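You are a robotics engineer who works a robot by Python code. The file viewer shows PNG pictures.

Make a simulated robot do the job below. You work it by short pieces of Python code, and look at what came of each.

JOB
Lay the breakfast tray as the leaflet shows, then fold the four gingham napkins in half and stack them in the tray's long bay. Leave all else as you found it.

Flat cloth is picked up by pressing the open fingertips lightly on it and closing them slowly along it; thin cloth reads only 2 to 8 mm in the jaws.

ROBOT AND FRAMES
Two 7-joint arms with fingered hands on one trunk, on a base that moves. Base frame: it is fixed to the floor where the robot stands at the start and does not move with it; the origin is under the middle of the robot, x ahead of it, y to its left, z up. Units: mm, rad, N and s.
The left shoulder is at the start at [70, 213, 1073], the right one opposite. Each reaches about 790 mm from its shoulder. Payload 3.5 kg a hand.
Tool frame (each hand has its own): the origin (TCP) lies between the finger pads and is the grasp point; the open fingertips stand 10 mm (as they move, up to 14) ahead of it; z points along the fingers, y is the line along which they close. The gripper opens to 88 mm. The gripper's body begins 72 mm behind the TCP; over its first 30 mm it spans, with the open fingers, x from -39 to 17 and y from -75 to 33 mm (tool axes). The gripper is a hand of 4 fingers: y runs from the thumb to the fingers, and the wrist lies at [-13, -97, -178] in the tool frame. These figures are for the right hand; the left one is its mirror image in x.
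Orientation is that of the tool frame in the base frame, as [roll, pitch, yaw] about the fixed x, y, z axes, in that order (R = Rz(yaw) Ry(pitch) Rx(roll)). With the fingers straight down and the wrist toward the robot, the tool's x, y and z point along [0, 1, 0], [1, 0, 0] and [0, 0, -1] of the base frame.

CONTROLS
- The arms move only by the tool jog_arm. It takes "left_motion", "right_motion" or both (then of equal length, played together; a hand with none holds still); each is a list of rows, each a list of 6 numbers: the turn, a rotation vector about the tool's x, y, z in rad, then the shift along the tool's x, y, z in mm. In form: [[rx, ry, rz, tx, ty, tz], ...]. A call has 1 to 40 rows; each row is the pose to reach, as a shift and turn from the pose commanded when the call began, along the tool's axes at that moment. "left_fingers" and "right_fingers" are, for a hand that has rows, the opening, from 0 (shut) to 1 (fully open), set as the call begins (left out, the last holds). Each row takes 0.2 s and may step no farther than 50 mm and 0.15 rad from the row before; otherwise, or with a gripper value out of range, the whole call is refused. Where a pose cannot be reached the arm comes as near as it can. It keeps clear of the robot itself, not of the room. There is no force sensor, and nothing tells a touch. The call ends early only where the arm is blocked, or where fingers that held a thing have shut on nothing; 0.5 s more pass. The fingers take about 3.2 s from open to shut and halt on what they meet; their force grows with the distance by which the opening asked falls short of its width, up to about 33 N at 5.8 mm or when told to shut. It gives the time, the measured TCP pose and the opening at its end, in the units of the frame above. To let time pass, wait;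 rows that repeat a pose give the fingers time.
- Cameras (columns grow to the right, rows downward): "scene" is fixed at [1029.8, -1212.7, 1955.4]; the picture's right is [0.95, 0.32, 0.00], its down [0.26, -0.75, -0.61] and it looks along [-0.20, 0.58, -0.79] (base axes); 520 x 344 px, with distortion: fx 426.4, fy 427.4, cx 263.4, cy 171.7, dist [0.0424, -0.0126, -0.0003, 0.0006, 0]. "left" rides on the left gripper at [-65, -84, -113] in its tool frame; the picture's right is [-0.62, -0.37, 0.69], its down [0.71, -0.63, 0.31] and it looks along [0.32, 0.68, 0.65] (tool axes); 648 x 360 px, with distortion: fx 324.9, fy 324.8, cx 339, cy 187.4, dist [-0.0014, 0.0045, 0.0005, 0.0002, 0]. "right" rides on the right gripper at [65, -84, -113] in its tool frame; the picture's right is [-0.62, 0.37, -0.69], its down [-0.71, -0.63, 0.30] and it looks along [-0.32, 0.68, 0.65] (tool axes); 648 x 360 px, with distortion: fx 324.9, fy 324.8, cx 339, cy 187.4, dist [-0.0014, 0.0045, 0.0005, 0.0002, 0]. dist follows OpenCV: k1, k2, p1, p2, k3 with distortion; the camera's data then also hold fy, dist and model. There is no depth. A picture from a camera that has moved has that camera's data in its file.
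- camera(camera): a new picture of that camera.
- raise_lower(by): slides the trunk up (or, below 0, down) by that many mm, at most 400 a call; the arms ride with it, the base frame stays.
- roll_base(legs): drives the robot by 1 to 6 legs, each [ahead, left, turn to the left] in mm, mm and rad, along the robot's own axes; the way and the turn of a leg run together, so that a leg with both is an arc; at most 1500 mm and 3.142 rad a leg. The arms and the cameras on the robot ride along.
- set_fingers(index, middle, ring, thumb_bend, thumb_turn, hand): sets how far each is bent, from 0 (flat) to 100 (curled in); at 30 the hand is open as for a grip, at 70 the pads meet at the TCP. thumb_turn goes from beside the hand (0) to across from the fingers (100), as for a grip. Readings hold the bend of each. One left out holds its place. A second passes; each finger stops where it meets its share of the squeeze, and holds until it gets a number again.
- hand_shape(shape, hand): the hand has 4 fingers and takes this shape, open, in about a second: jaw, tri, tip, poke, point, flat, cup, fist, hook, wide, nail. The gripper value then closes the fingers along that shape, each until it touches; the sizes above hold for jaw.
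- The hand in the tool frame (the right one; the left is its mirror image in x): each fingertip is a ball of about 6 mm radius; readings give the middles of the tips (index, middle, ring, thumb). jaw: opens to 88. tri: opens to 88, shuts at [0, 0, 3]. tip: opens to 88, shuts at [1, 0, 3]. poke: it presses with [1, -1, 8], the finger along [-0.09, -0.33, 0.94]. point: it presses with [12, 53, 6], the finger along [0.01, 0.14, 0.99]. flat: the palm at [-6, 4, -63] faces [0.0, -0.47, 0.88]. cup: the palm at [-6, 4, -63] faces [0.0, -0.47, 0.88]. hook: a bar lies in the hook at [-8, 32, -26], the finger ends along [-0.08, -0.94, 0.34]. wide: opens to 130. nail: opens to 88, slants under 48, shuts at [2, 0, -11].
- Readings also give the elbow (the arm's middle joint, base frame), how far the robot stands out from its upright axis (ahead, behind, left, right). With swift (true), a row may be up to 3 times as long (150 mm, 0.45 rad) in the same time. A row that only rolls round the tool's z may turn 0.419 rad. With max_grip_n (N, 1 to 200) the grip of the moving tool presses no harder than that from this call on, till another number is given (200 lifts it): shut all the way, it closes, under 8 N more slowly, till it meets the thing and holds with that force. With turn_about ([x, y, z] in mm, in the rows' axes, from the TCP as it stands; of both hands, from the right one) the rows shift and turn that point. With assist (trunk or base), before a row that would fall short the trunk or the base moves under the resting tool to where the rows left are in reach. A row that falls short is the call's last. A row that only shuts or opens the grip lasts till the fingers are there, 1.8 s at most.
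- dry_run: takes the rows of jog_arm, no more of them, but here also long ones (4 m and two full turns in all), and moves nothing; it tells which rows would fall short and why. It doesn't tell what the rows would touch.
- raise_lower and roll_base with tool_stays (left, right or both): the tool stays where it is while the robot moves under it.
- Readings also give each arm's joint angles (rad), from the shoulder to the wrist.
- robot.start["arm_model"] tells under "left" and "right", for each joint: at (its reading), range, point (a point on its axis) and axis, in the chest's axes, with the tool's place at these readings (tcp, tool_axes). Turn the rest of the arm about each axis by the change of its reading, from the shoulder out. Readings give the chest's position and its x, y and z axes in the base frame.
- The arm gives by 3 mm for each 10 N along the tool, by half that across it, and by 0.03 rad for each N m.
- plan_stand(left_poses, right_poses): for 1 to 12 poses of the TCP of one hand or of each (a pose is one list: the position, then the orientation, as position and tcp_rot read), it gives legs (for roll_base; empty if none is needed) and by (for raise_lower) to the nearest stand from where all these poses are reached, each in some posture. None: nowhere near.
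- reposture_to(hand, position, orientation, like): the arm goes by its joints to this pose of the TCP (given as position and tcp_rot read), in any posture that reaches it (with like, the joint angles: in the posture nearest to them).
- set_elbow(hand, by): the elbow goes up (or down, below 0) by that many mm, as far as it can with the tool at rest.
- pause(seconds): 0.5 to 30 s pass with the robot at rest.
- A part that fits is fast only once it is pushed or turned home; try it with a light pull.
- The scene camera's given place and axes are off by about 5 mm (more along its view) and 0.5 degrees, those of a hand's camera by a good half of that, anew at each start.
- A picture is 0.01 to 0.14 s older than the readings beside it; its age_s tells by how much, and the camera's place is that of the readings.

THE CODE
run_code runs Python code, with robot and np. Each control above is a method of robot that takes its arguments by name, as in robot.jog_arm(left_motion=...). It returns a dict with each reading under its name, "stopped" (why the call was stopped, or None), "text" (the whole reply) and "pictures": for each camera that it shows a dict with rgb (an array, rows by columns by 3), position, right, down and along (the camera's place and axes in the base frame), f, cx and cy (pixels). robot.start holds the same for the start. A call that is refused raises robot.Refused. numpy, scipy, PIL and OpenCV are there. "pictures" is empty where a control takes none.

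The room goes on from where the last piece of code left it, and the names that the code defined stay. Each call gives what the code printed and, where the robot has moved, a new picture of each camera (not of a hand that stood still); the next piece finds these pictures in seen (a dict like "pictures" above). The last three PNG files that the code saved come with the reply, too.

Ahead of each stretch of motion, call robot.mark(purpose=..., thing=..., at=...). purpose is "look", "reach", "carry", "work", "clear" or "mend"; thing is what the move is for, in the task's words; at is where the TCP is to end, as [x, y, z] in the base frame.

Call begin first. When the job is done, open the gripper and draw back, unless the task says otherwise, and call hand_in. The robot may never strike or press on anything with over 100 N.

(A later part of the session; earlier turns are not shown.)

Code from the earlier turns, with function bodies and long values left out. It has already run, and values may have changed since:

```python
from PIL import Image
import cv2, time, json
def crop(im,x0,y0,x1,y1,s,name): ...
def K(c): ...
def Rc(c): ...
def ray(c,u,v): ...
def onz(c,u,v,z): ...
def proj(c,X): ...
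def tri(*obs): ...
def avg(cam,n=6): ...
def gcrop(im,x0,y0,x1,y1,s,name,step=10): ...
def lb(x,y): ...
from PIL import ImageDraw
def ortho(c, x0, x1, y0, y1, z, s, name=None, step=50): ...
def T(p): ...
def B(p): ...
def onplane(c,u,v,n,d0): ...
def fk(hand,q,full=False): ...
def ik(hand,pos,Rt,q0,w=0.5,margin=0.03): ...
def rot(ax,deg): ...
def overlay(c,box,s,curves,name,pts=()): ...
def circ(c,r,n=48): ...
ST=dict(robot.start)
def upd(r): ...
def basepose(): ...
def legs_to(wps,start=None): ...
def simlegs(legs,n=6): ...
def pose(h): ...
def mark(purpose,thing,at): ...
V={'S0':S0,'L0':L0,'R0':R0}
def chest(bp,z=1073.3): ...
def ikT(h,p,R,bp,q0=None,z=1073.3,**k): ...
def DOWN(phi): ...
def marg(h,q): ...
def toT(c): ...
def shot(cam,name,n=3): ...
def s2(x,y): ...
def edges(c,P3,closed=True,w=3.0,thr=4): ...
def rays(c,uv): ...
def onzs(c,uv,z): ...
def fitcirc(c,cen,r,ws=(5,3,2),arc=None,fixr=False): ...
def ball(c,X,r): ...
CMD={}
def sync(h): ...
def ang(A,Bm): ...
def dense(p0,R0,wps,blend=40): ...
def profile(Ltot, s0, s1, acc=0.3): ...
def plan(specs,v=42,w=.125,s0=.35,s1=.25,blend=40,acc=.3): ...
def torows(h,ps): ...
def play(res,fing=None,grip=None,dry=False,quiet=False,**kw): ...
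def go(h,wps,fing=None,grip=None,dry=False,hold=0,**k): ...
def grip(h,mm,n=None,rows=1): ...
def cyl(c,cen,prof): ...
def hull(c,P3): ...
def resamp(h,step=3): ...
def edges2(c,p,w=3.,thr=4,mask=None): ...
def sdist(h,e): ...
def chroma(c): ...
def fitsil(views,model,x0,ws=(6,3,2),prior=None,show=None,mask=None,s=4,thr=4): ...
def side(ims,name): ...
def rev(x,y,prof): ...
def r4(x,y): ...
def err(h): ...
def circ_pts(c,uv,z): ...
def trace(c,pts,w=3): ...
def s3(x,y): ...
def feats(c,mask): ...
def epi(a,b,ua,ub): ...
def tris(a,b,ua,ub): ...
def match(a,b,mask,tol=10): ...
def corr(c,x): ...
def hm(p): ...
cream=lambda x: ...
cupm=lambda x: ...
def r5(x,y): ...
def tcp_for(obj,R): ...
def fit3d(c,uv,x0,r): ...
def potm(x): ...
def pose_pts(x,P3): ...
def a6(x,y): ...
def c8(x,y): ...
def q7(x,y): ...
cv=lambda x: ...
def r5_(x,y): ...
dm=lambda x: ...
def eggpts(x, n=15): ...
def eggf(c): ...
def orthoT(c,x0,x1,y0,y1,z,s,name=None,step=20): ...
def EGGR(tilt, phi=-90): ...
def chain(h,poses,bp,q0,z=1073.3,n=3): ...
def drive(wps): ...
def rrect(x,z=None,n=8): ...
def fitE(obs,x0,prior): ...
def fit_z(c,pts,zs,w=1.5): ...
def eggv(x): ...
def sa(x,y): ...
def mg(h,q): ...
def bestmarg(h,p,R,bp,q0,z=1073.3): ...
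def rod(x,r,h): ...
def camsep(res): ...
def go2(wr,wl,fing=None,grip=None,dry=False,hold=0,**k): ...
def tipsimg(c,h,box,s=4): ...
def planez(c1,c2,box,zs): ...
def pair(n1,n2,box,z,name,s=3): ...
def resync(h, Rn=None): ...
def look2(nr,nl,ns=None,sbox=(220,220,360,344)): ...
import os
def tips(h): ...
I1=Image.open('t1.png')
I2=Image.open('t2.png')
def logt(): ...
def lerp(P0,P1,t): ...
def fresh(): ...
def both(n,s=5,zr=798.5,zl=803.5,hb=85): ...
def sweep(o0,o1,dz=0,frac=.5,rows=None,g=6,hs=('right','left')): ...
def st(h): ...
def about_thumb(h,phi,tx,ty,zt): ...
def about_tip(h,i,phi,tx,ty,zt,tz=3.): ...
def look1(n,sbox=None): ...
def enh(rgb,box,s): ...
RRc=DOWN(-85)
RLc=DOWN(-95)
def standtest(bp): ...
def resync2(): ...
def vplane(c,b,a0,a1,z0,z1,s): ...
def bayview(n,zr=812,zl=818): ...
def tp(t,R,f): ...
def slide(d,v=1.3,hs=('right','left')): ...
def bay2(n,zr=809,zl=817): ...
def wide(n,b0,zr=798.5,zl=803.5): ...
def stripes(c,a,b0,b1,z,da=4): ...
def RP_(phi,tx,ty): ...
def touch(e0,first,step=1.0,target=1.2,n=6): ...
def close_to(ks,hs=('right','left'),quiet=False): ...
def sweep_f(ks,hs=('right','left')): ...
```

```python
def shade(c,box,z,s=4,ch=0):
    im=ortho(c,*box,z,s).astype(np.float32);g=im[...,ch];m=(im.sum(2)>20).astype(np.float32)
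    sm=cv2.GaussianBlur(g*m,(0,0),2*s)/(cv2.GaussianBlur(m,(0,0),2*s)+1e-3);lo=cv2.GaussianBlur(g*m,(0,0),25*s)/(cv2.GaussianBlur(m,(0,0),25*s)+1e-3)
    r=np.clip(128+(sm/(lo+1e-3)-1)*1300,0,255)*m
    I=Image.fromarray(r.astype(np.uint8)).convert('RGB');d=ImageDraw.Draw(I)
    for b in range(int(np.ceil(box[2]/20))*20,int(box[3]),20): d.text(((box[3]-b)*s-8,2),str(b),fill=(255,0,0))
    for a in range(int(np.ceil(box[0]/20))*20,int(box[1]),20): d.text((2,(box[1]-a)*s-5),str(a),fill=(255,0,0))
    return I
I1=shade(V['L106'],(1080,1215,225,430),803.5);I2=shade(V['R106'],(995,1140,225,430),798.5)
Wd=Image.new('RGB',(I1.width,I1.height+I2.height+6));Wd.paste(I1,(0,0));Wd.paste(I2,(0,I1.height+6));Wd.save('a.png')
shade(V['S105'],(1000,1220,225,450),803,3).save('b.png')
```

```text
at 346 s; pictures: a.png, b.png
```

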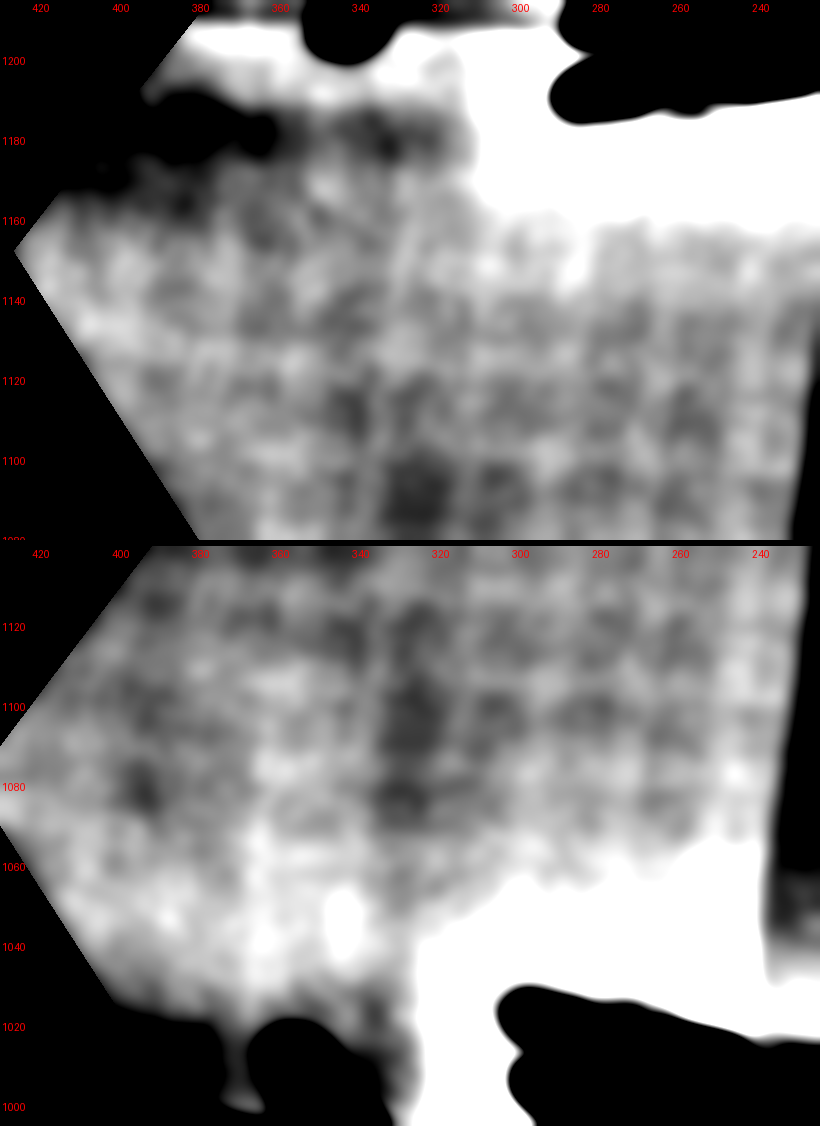

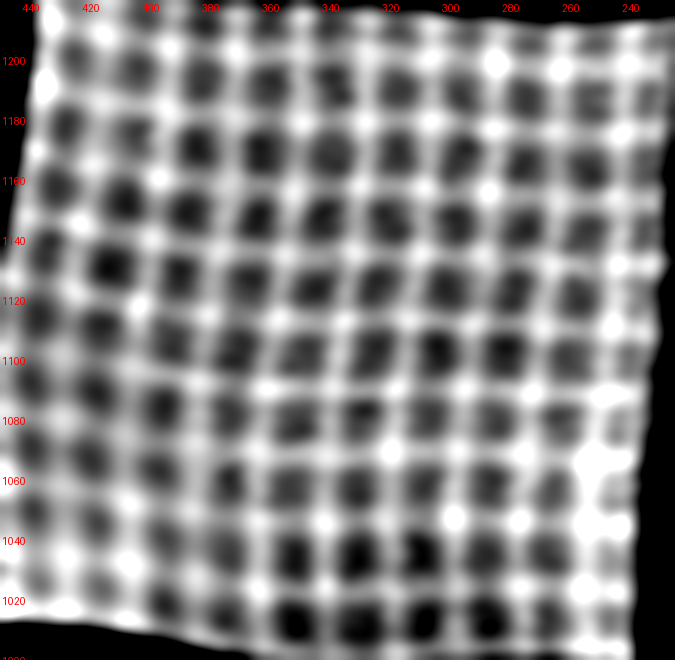

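```python
play({'right':[(CMD['right'][0]-[0,0,2.0],RP_(-87,-.8,.6))],'left':[(CMD['left'][0]-[0,0,2.2],RP_(-96,-.9,-.3))]},None,200,quiet=True);st('right');st('left')
sweep_f([60,63]);both(112,s=6,hb=70)
```

```text
right bend [56.0, 55.0, 56.0, 51.0, 100.0] z 809.8 err [ 0.4 -1.8  2.4] rot [-5.9  5.1  8.9] tipsz [806.5 806.3 810.5 806.9] tips b [321.8 320.4 320.5 372.6]
left bend [56.0, 55.0, 56.0, 50.0, 100.0] z 810.6 err [-1.2 -0.4  2. ] rot [-0.1 -2.2 10.2] tipsz [808.  808.3 810.9 808.8] tips b [306.6 304.  303.9 355.8]
right bend [60.0, 55.0, 60.0, 51.0, 100.0] z 810.2 err [ 0.6 -2.8  2.8] rot [-11.    6.8  10.9] tipsz [806.8 806.5 810.5 806. ] tips b [326.1 320.8 323.4 372.1]
left bend [60.0, 58.0, 60.0, 53.0, 100.0] z 810.6 err [-0.7 -1.7  2. ] rot [-0.1 -2.2 10.2] tipsz [807.7 807.8 810.6 808.2] tips b [309.4 305.2 306.  355.3]
right bend [62.0, 63.0, 63.0, 55.0, 100.0] z 809.8 err [ 0.5 -1.8  2.4] rot [-5.9  5.1  8.9] tipsz [805.5 806.8 809.9 807.6] tips b [329.3 329.9 328.7 372.3]
left bend [63.0, 58.0, 63.0, 54.0, 100.0] z 811.1 err [-0.6 -2.5  2.5] rot [-5.2 -2.7 10.3] tipsz [808.3 807.5 812.  808.7] tips b [311.6 305.9 309.1 356.2]
at 350 s; pictures: scene, right, left, a.png
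```

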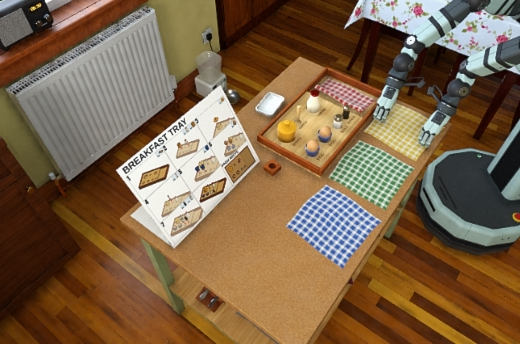

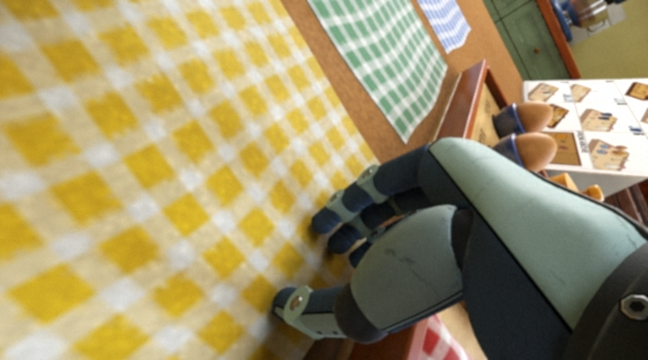

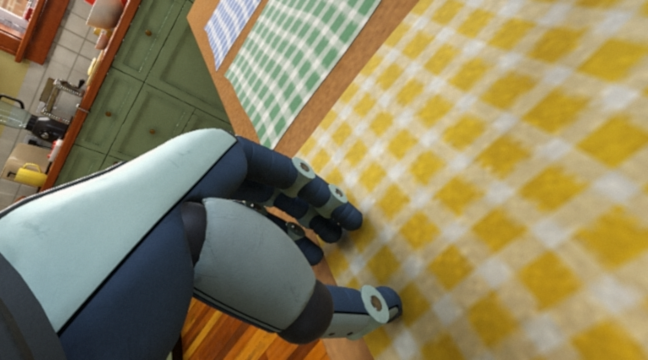

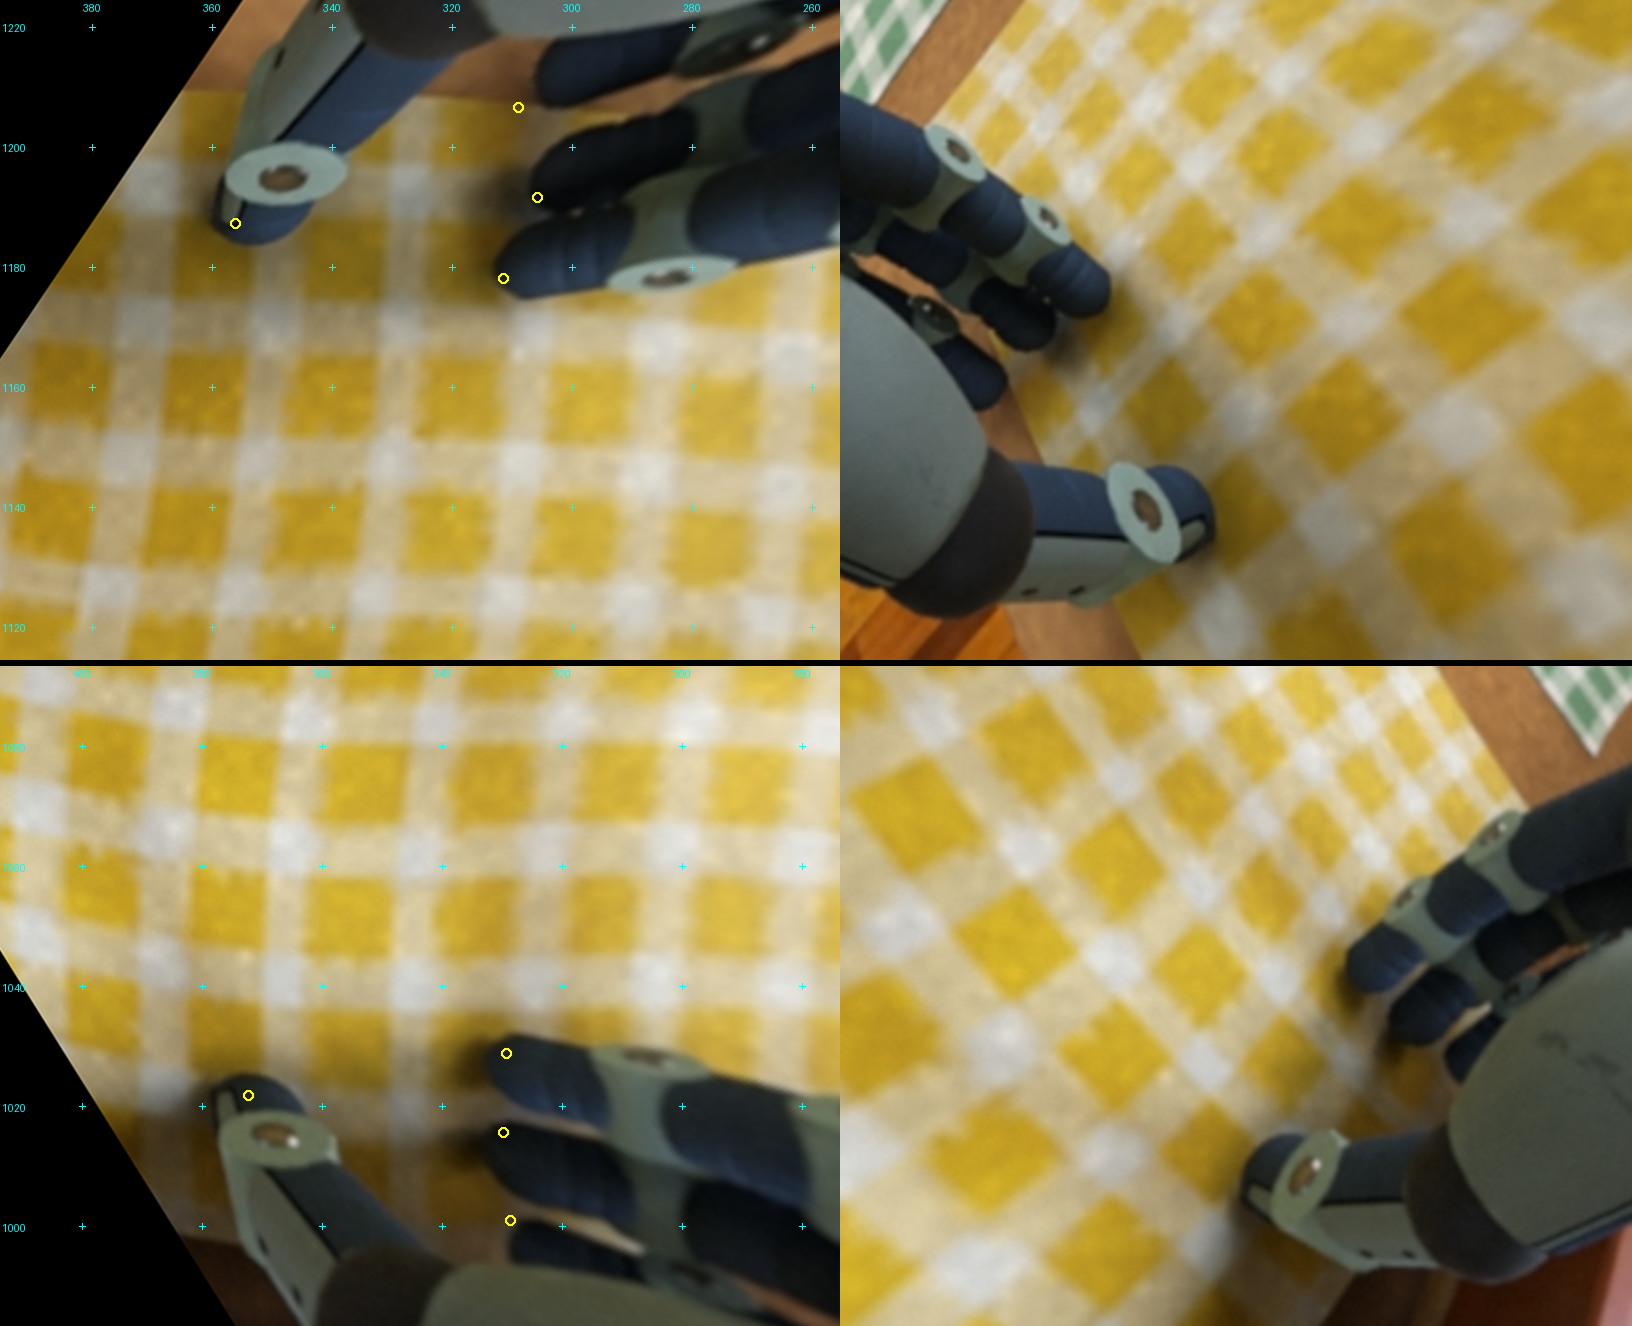

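```python
RRe=RP_(-87,-2.1,.6);RLe=RP_(-96,-2.3,-.3)
wr=[CMD['right'][0]+[0,0,22],(np.array([1025,430,832.]),RRe)];wl=[CMD['left'][0]+[0,0,22],(np.array([1187,414,833.]),RLe)]
go2(wr+[np.array([1025,430,810.]),np.array([1025,400,900.]),np.array([1025,400,1045.])],wl+[np.array([1187,414,810.]),np.array([1187,400,900.]),np.array([1187,400,1045.])],dry=True)
bp=basepose()
for z in(810,1045):print([bestmarg(h,[a,b,z],R,bp,ST[h+'_joint angles'])[0] for h,a,b,R in(('right',1025,425,RRe),('left',1187,410,RLe))])
for h,a,R in(('right',765,RRc),('left',932,RLc)):
    print(h,[bestmarg(h,[a,b,z],R,(1222,785,-133.8),ST[h+'_joint angles'])[0] for b,z in((413,1045),(413,996),(305,890),(380,830))])
mark('reach','yellow napkin',wl[-1][0])
go2(wr,wl,fing=44,grip=30,v=22,s0=.3,s1=.25,blend=15);st('right');st('left')
both(113,s=5,hb=85)
```

```text
11 rows: every row is in reach
left fingertips at the last pose, as now bent (base frame): [[1240.0, 13.0, 1041.0], [1251.0, 3.0, 1040.0], [1266.0, 2.0, 1044.0], [1261.0, 52.0, 1041.0]]
right fingertips at the last pose, as now bent (base frame): [[1098.0, 58.0, 1040.0], [1085.0, 63.0, 1041.0], [1071.0, 66.0, 1044.0], [1104.0, 102.0, 1040.0]]
[0.5, 0.2]
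[0.5, 0.2]
right [0.5, 0.5, 0.4, 0.5]
left [0.2, 0.2, 0.3, 0.2]
right t=352.0 at [1023.7  430.2  830.5] err [-1.3  0.2 -1.5] rot err mrad [-0.   1.5  6.7] open 43.8
left t=352.0 at [1185.   414.5  832.4] err [-2.   0.5 -0.6] rot err mrad [ 6.2 -3.9  9.3] open 43.2
right bend [50.0, 50.0, 50.0, 50.0, 100.0] z 830.5 err [-1.3  0.2 -1.5] rot [-0.   1.5  6.7] tipsz [827.1 828.8 831.2 826.1] tips b [403.  401.4 399.5 459.7]
left bend [50.0, 50.0, 51.0, 50.0, 100.0] z 832.4 err [-2.   0.5 -0.6] rot [ 6.2 -3.9  9.3] tipsz [830.2 829.7 833.1 829.7] tips b [387.3 386.1 384.5 442.8]
at 352 s; pictures: scene, right, left, a.png
```

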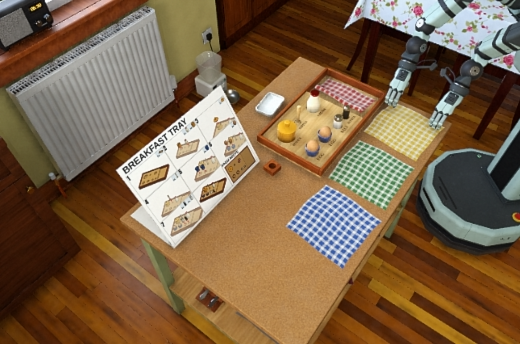

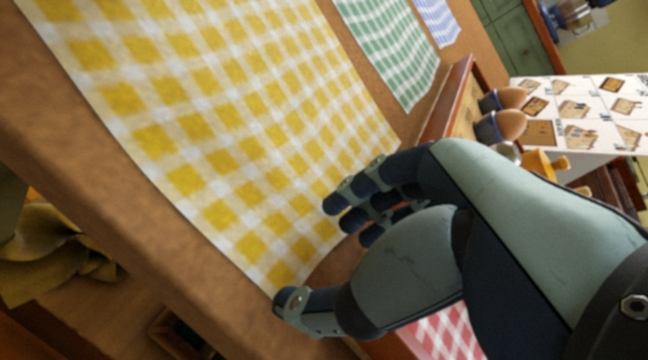

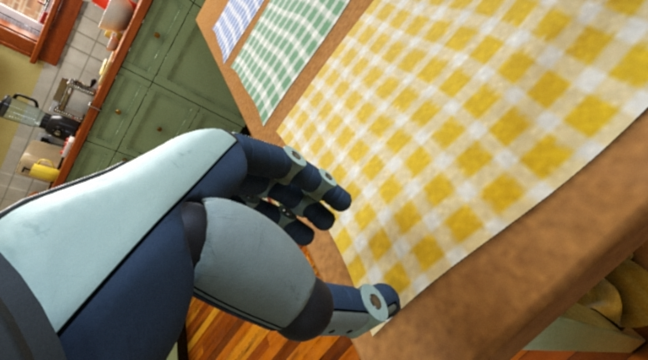

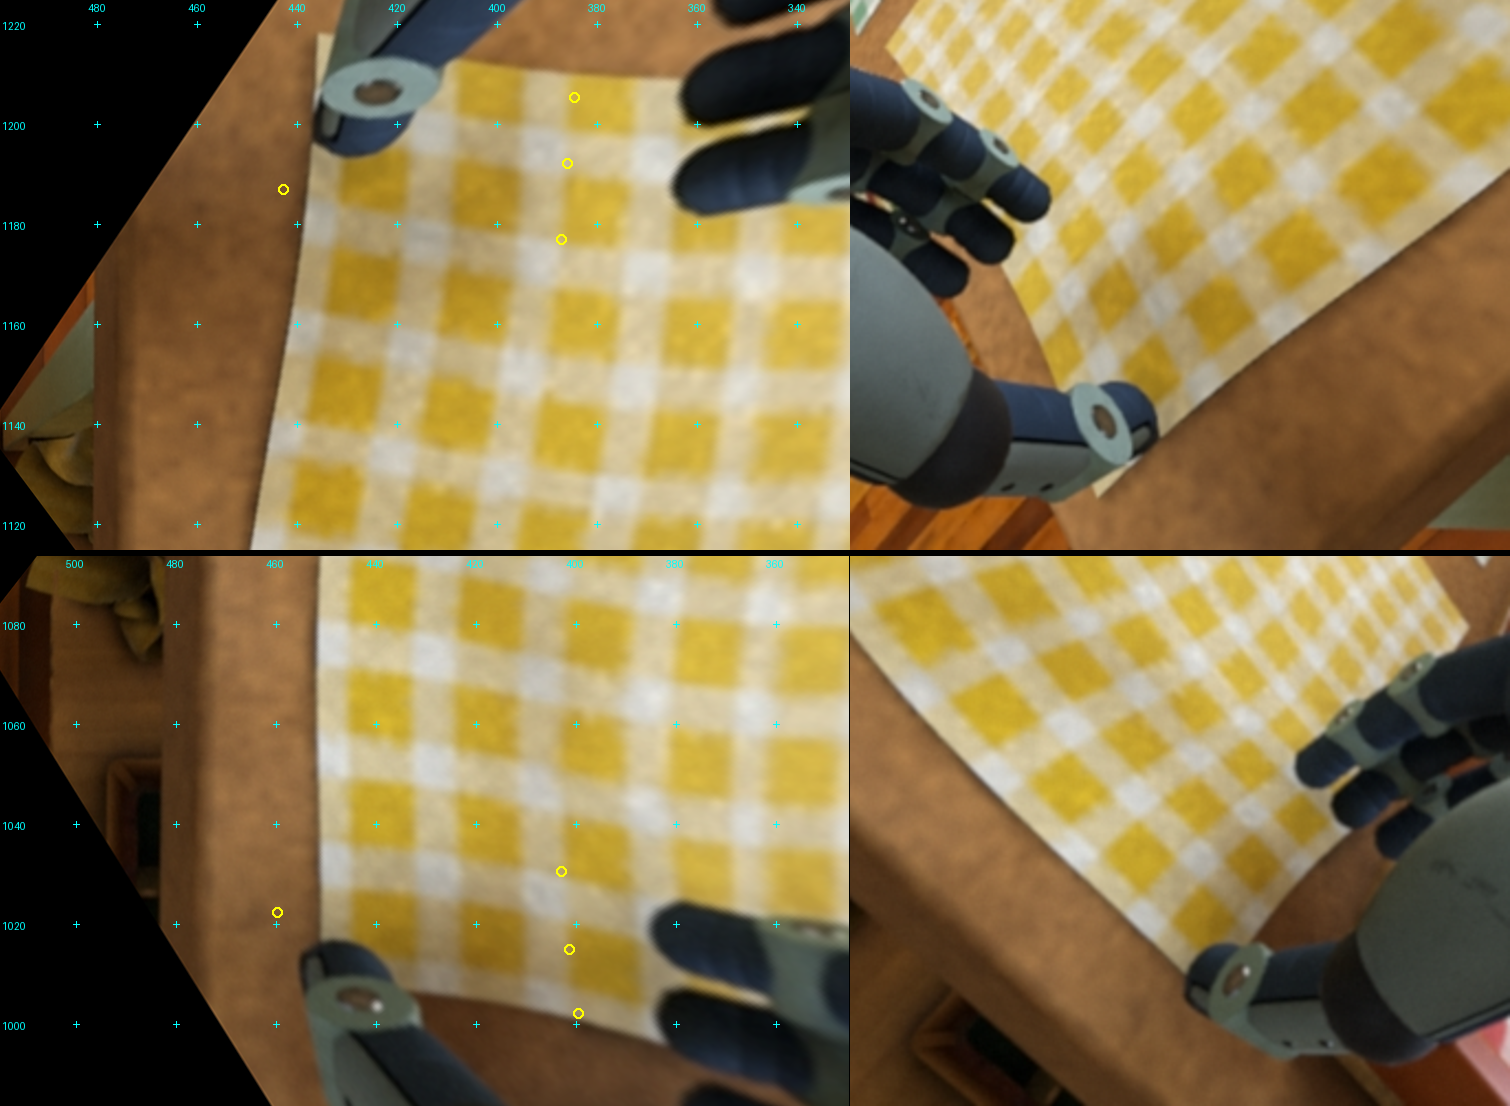

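```python
mark('reach','yellow napkin',[1193,416,810])
wr=[np.array([1031.5,429.3,818.]),np.array([1031.5,429.3,809.6])];wl=[np.array([1194.3,415.7,819.]),np.array([1194.3,415.7,810.3])]
go2(wr,wl,v=7,s0=.6,s1=.2,blend=5);st('right');st('left')
both(114,s=6,hb=70)
```

```text
right t=353.6 at [1030.4  429.5  810.1] err [-1.1  0.2  0.5] rot err mrad [2.  1.6 6.7] open 44.2
left t=353.6 at [1192.5  416.1  810.6] err [-1.8  0.4  0.3] rot err mrad [ 8.4 -2.1 10.3] open 43.5
right bend [50.0, 50.0, 50.0, 50.0, 100.0] z 810.1 err [-1.1  0.2  0.5] rot [2.  1.6 6.7] tipsz [806.6 808.4 810.7 807. ] tips b [402.3 400.7 398.8 457. ]
left bend [50.0, 50.0, 51.0, 50.0, 100.0] z 810.6 err [-1.8  0.4  0.3] rot [ 8.4 -2.1 10.3] tipsz [808.4 807.8 811.2 808. ] tips b [388.9 387.7 386.2 444.4]
at 354 s; pictures: scene, right, left, a.png
```

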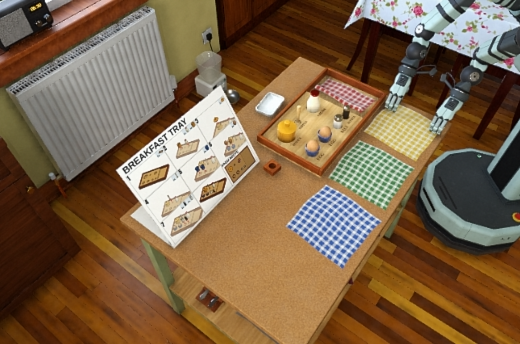

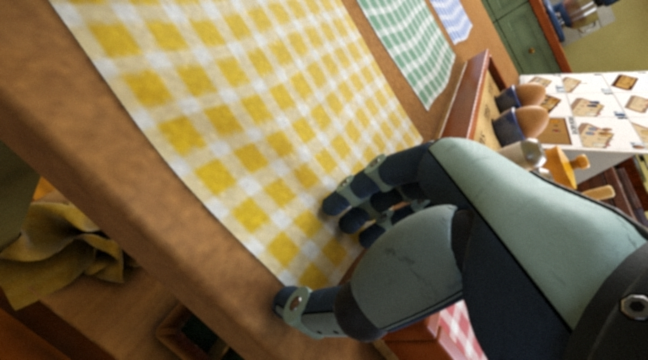

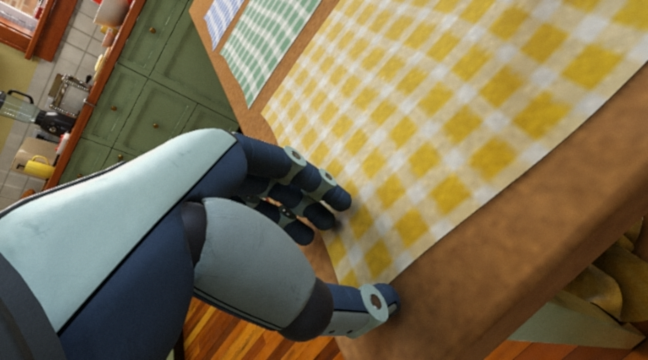

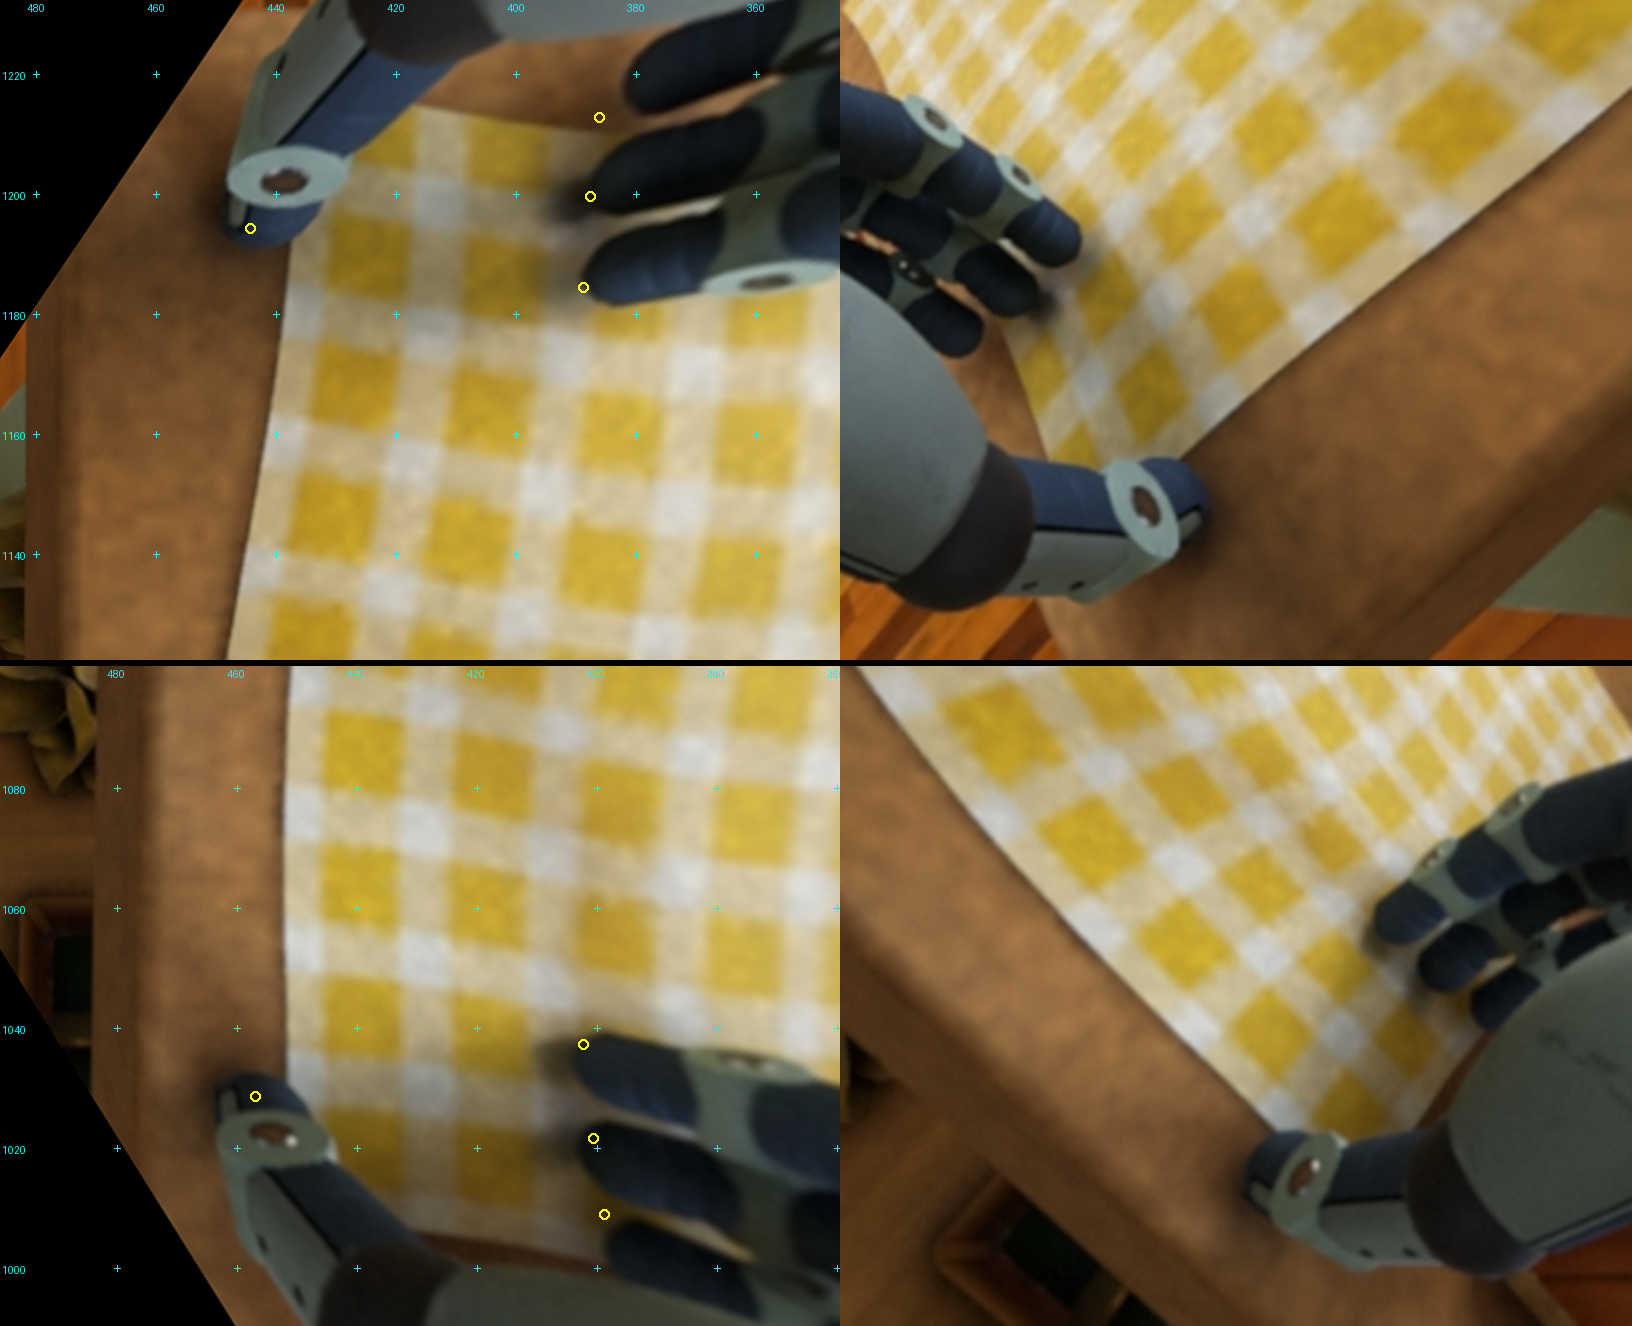

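```python
play({'right':[(CMD['right'][0]+[0,0,.3],RP_(-87,-1.1,.6))],'left':[(CMD['left'][0]+[0,0,.5],RP_(-96,-1.4,-.3))]},quiet=True);st('right');st('left')
def sweep_t(ks,hs=('right','left')):
    for k in ks:
        for h in hs:
            upd(robot.set_fingers(thumb_bend=k,hand=h));st(h)
sweep_t([54,57,60]);both(115,s=6,hb=70)
```

```text
right bend [50.0, 50.0, 50.0, 50.0, 100.0] z 809.7 err [-1.2  0.2 -0.2] rot [-1.4 -0.6  6.9] tipsz [805.8 807.6 809.9 807. ] tips b [402.3 400.7 398.8 457. ]
left bend [50.0, 50.0, 51.0, 52.0, 100.0] z 810.7 err [-1.9  0.1 -0.1] rot [ 5.5 -3.8 10.3] tipsz [808.1 808.3 811.  807.4] tips b [388.6 386.6 385.8 443.5]
right bend [51.0, 51.0, 50.0, 51.0, 100.0] z 809.5 err [-1.5  0.6 -0.4] rot [-3.4 -0.7  6.8] tipsz [807.6 806.7 809.7 807.5] tips b [403.1 402.3 399.2 455.1]
left bend [50.0, 50.0, 51.0, 51.0, 100.0] z 810.3 err [-1.9  0.8 -0.5] rot [ 5.5 -3.8 10.3] tipsz [807.7 807.9 810.6 807.5] tips b [389.3 387.4 386.6 441.1]
right bend [51.0, 51.0, 50.0, 56.0, 100.0] z 809.5 err [-1.5  0.8 -0.4] rot [-5.4 -0.8  6.8] tipsz [807.4 807.1 809.8 807.2] tips b [403.4 401.9 399.4 449.6]
left bend [50.0, 51.0, 51.0, 53.0, 100.0] z 810.7 err [-1.7  0.4 -0.1] rot [ 6.5 -3.9 10.3] tipsz [808.1 808.3 810.9 806.8] tips b [388.8 388.5 386.1 437.7]
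right bend [50.0, 50.0, 50.0, 59.0, 100.0] z 809.8 err [-0.9 -0.1 -0.1] rot [-5.3 -1.8  6.8] tipsz [806.6 806.9 810.  807.7] tips b [402.4 400.6 398.5 444. ]
left bend [50.0, 51.0, 51.0, 58.0, 100.0] z 811.0 err [-1.5  1.8  0.2] rot [10.6 -3.3  9.2] tipsz [808.3 808.4 811.1 807.9] tips b [390.3 389.9 387.5 437. ]
at 362 s; pictures: scene, right, left, a.png
```

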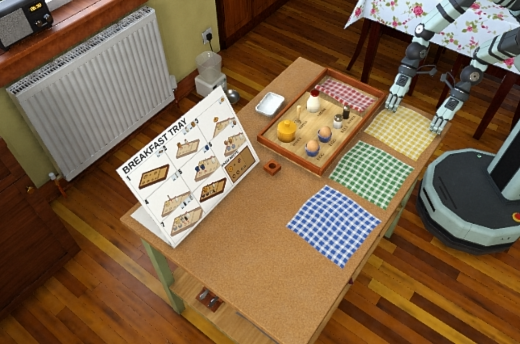

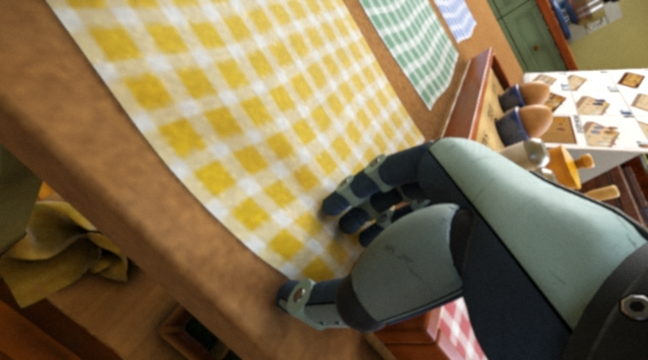

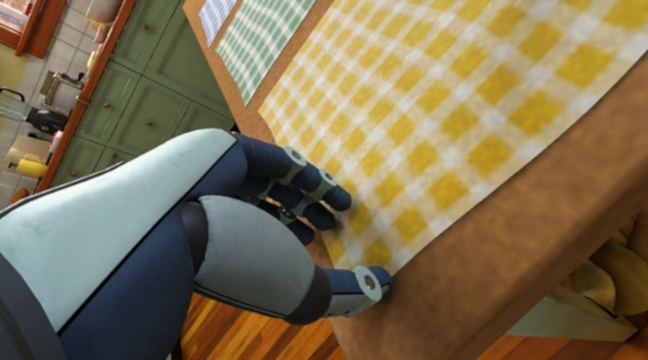

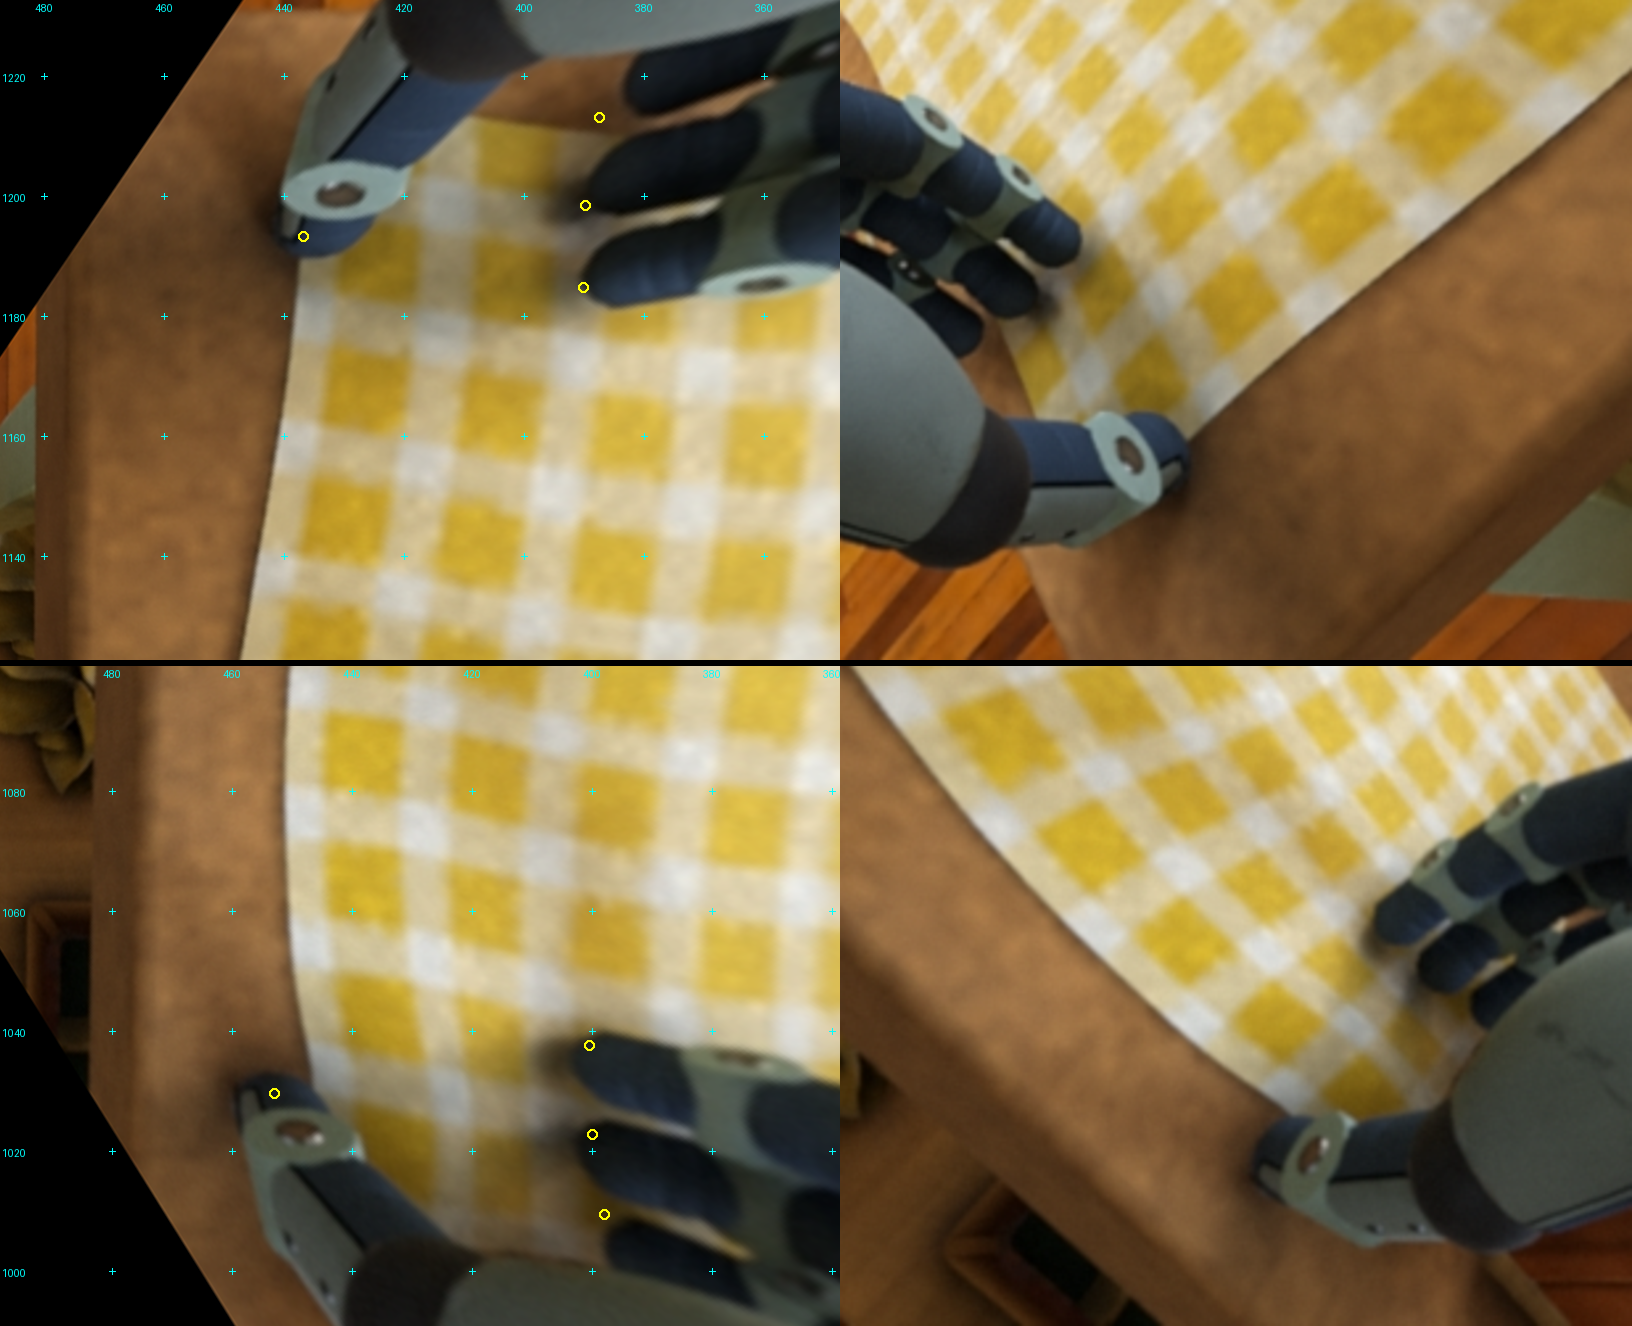

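```python
play({'left':[(CMD['left'][0]+[0,0,.2],RP_(-96,-.5,-.3))]},quiet=True);st('left')
sweep_t([62.5,65]);both(116,s=6,hb=70)
```

```text
left bend [50.0, 51.0, 51.0, 59.0, 100.0] z 810.7 err [-1.6  1.4 -0.3] rot [10.1 -2.3  8.2] tipsz [807.6 807.7 810.4 808.1] tips b [389.9 389.5 387.  436. ]
right bend [50.0, 50.0, 50.0, 57.0, 100.0] z 810.2 err [-1.3  1.5  0.3] rot [ 1.7 -1.4  6.9] tipsz [806.3 807.7 810.2 807.8] tips b [402.6 402.1 400.1 451.6]
left bend [51.0, 51.0, 51.0, 59.0, 100.0] z 810.3 err [-1.7  1.1 -0.7] rot [ 4.8 -3.7  9.2] tipsz [807.5 807.5 810.2 807.8] tips b [390.6 389.  386.8 431.5]
right bend [50.0, 50.0, 50.0, 65.0, 100.0] z 810.9 err [-1.5  2.3  1. ] rot [ 2.7 -1.4  6.9] tipsz [806.9 808.4 810.9 806.3] tips b [403.4 402.8 400.9 448.8]
left bend [51.0, 51.0, 51.0, 64.0, 100.0] z 810.6 err [-1.7  1.5 -0.4] rot [ 6.8 -3.9  9.2] tipsz [807.8 807.7 810.4 808.1] tips b [391.  389.5 387.3 431.4]
at 366 s; pictures: scene, right, left, a.png
```

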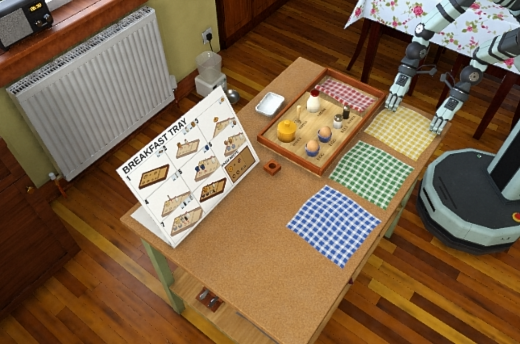

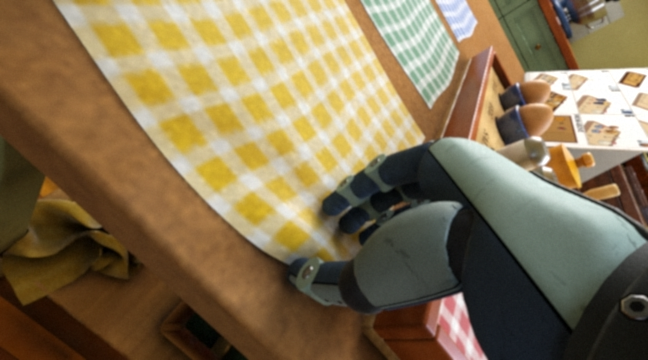

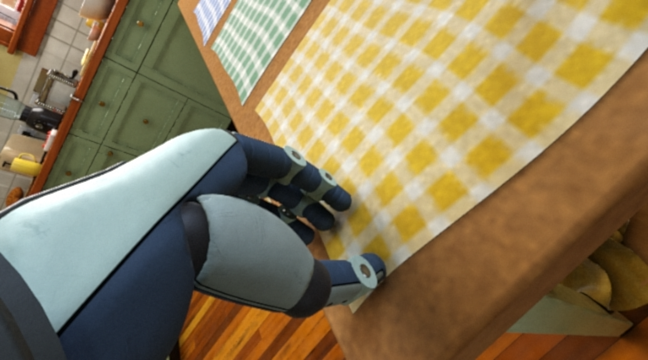

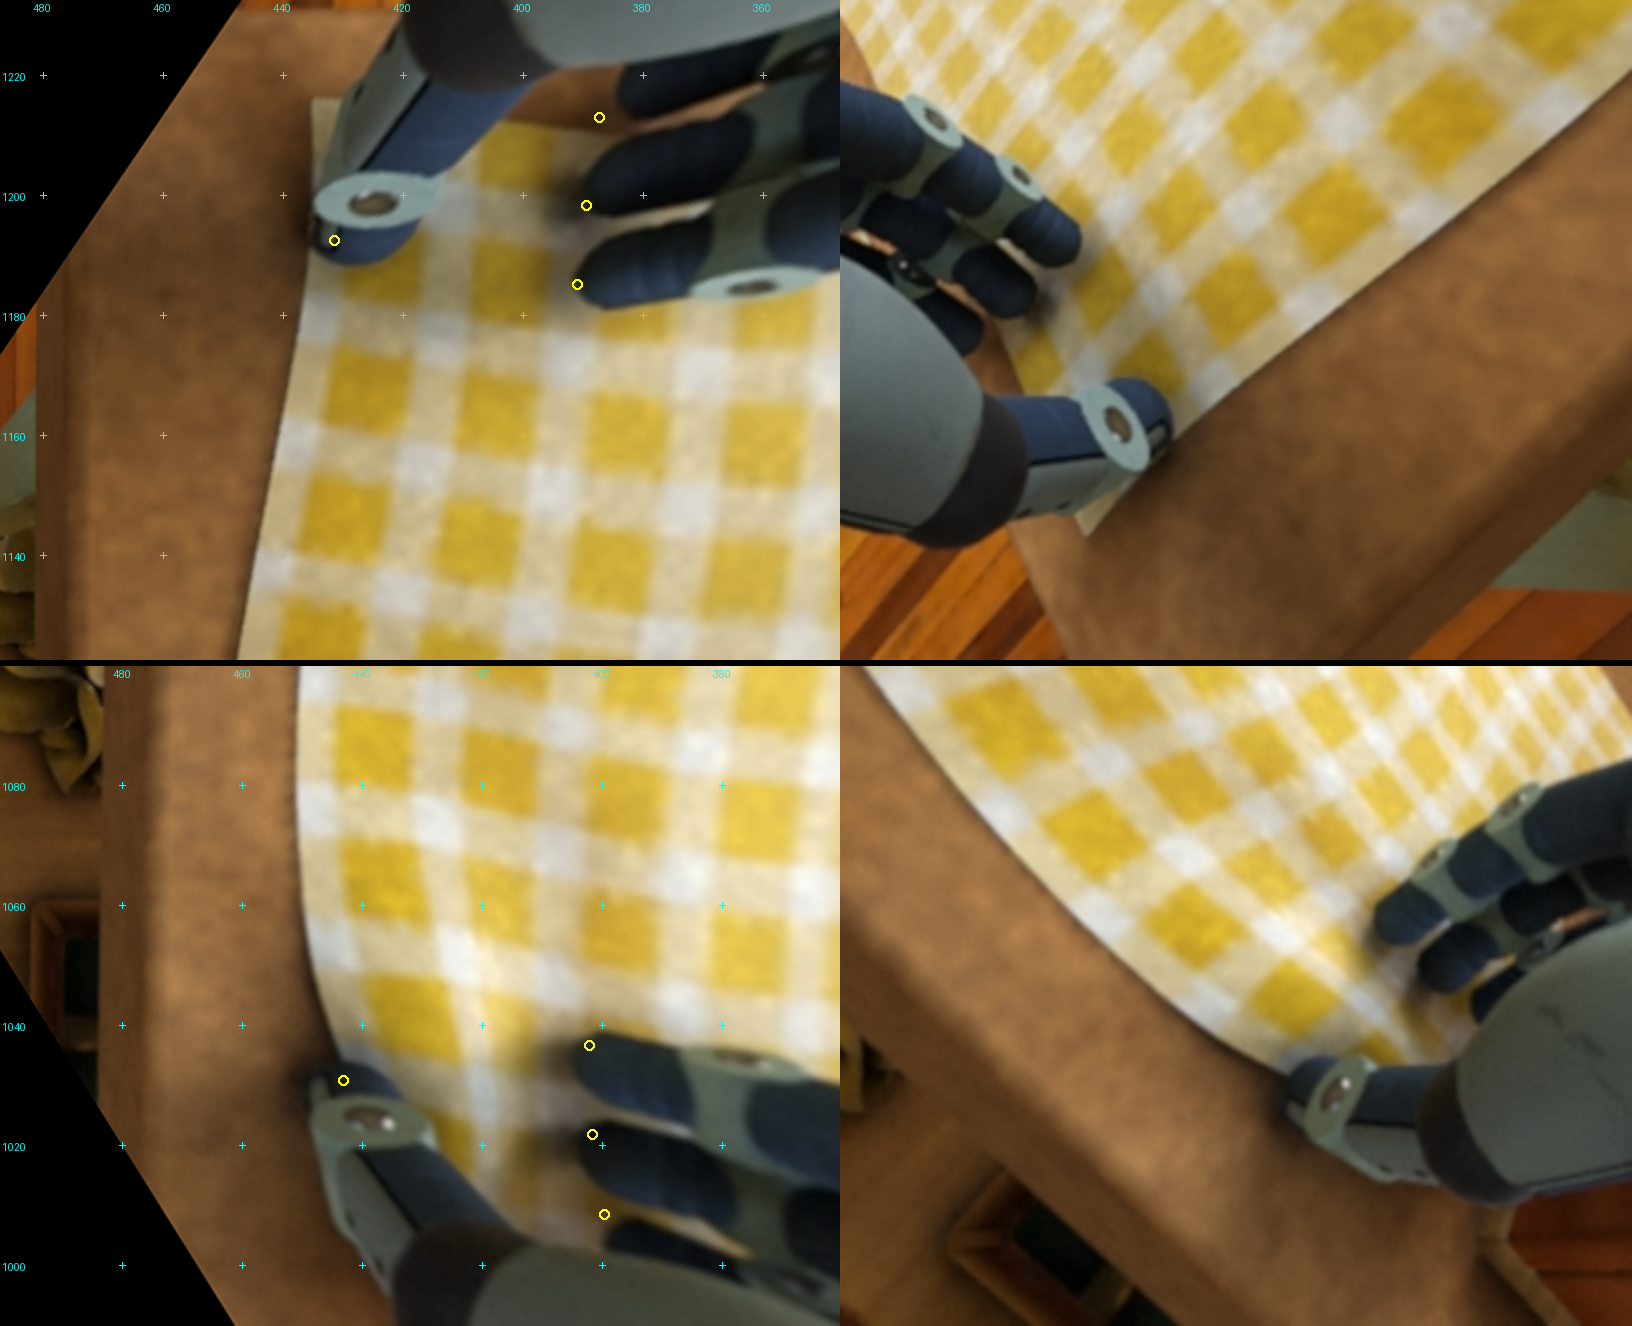

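```python
import inspect
for h in ('right','left'):
    st(h)
    print(tips(h))
```

```text
right bend [50.0, 50.0, 50.0, 66.0, 100.0] z 810.6 err [-1.6  1.1  0.7] rot [0.6 0.5 6.9] tipsz [806.7 808.1 810.7 807.2] tips b [402.2 401.6 399.7 443.2]
[[1036.7  402.2  806.7]
 [1021.9  401.6  808.1]
 [1008.5  399.7  810.7]
 [1030.9  443.2  807.2]]
left bend [51.0, 51.0, 51.0, 64.0, 100.0] z 810.6 err [-1.7  1.5 -0.4] rot [ 6.8 -3.9  9.2] tipsz [807.8 807.7 810.4 808.1] tips b [391.  389.5 387.3 431.4]
[[1185.2  391.   807.8]
 [1198.4  389.5  807.7]
 [1213.1  387.3  810.4]
 [1192.5  431.4  808.1]]
at 366 s; pictures: none, as the robot has not moved
```

```python
both(117)
look1(117,(200,200,400,344))
import shutil
both(117); shutil.copy('a.png','b.png'); look1(117,(200,200,400,344))
```

```text
at 366 s; pictures: b.png, a.png, d.png
```

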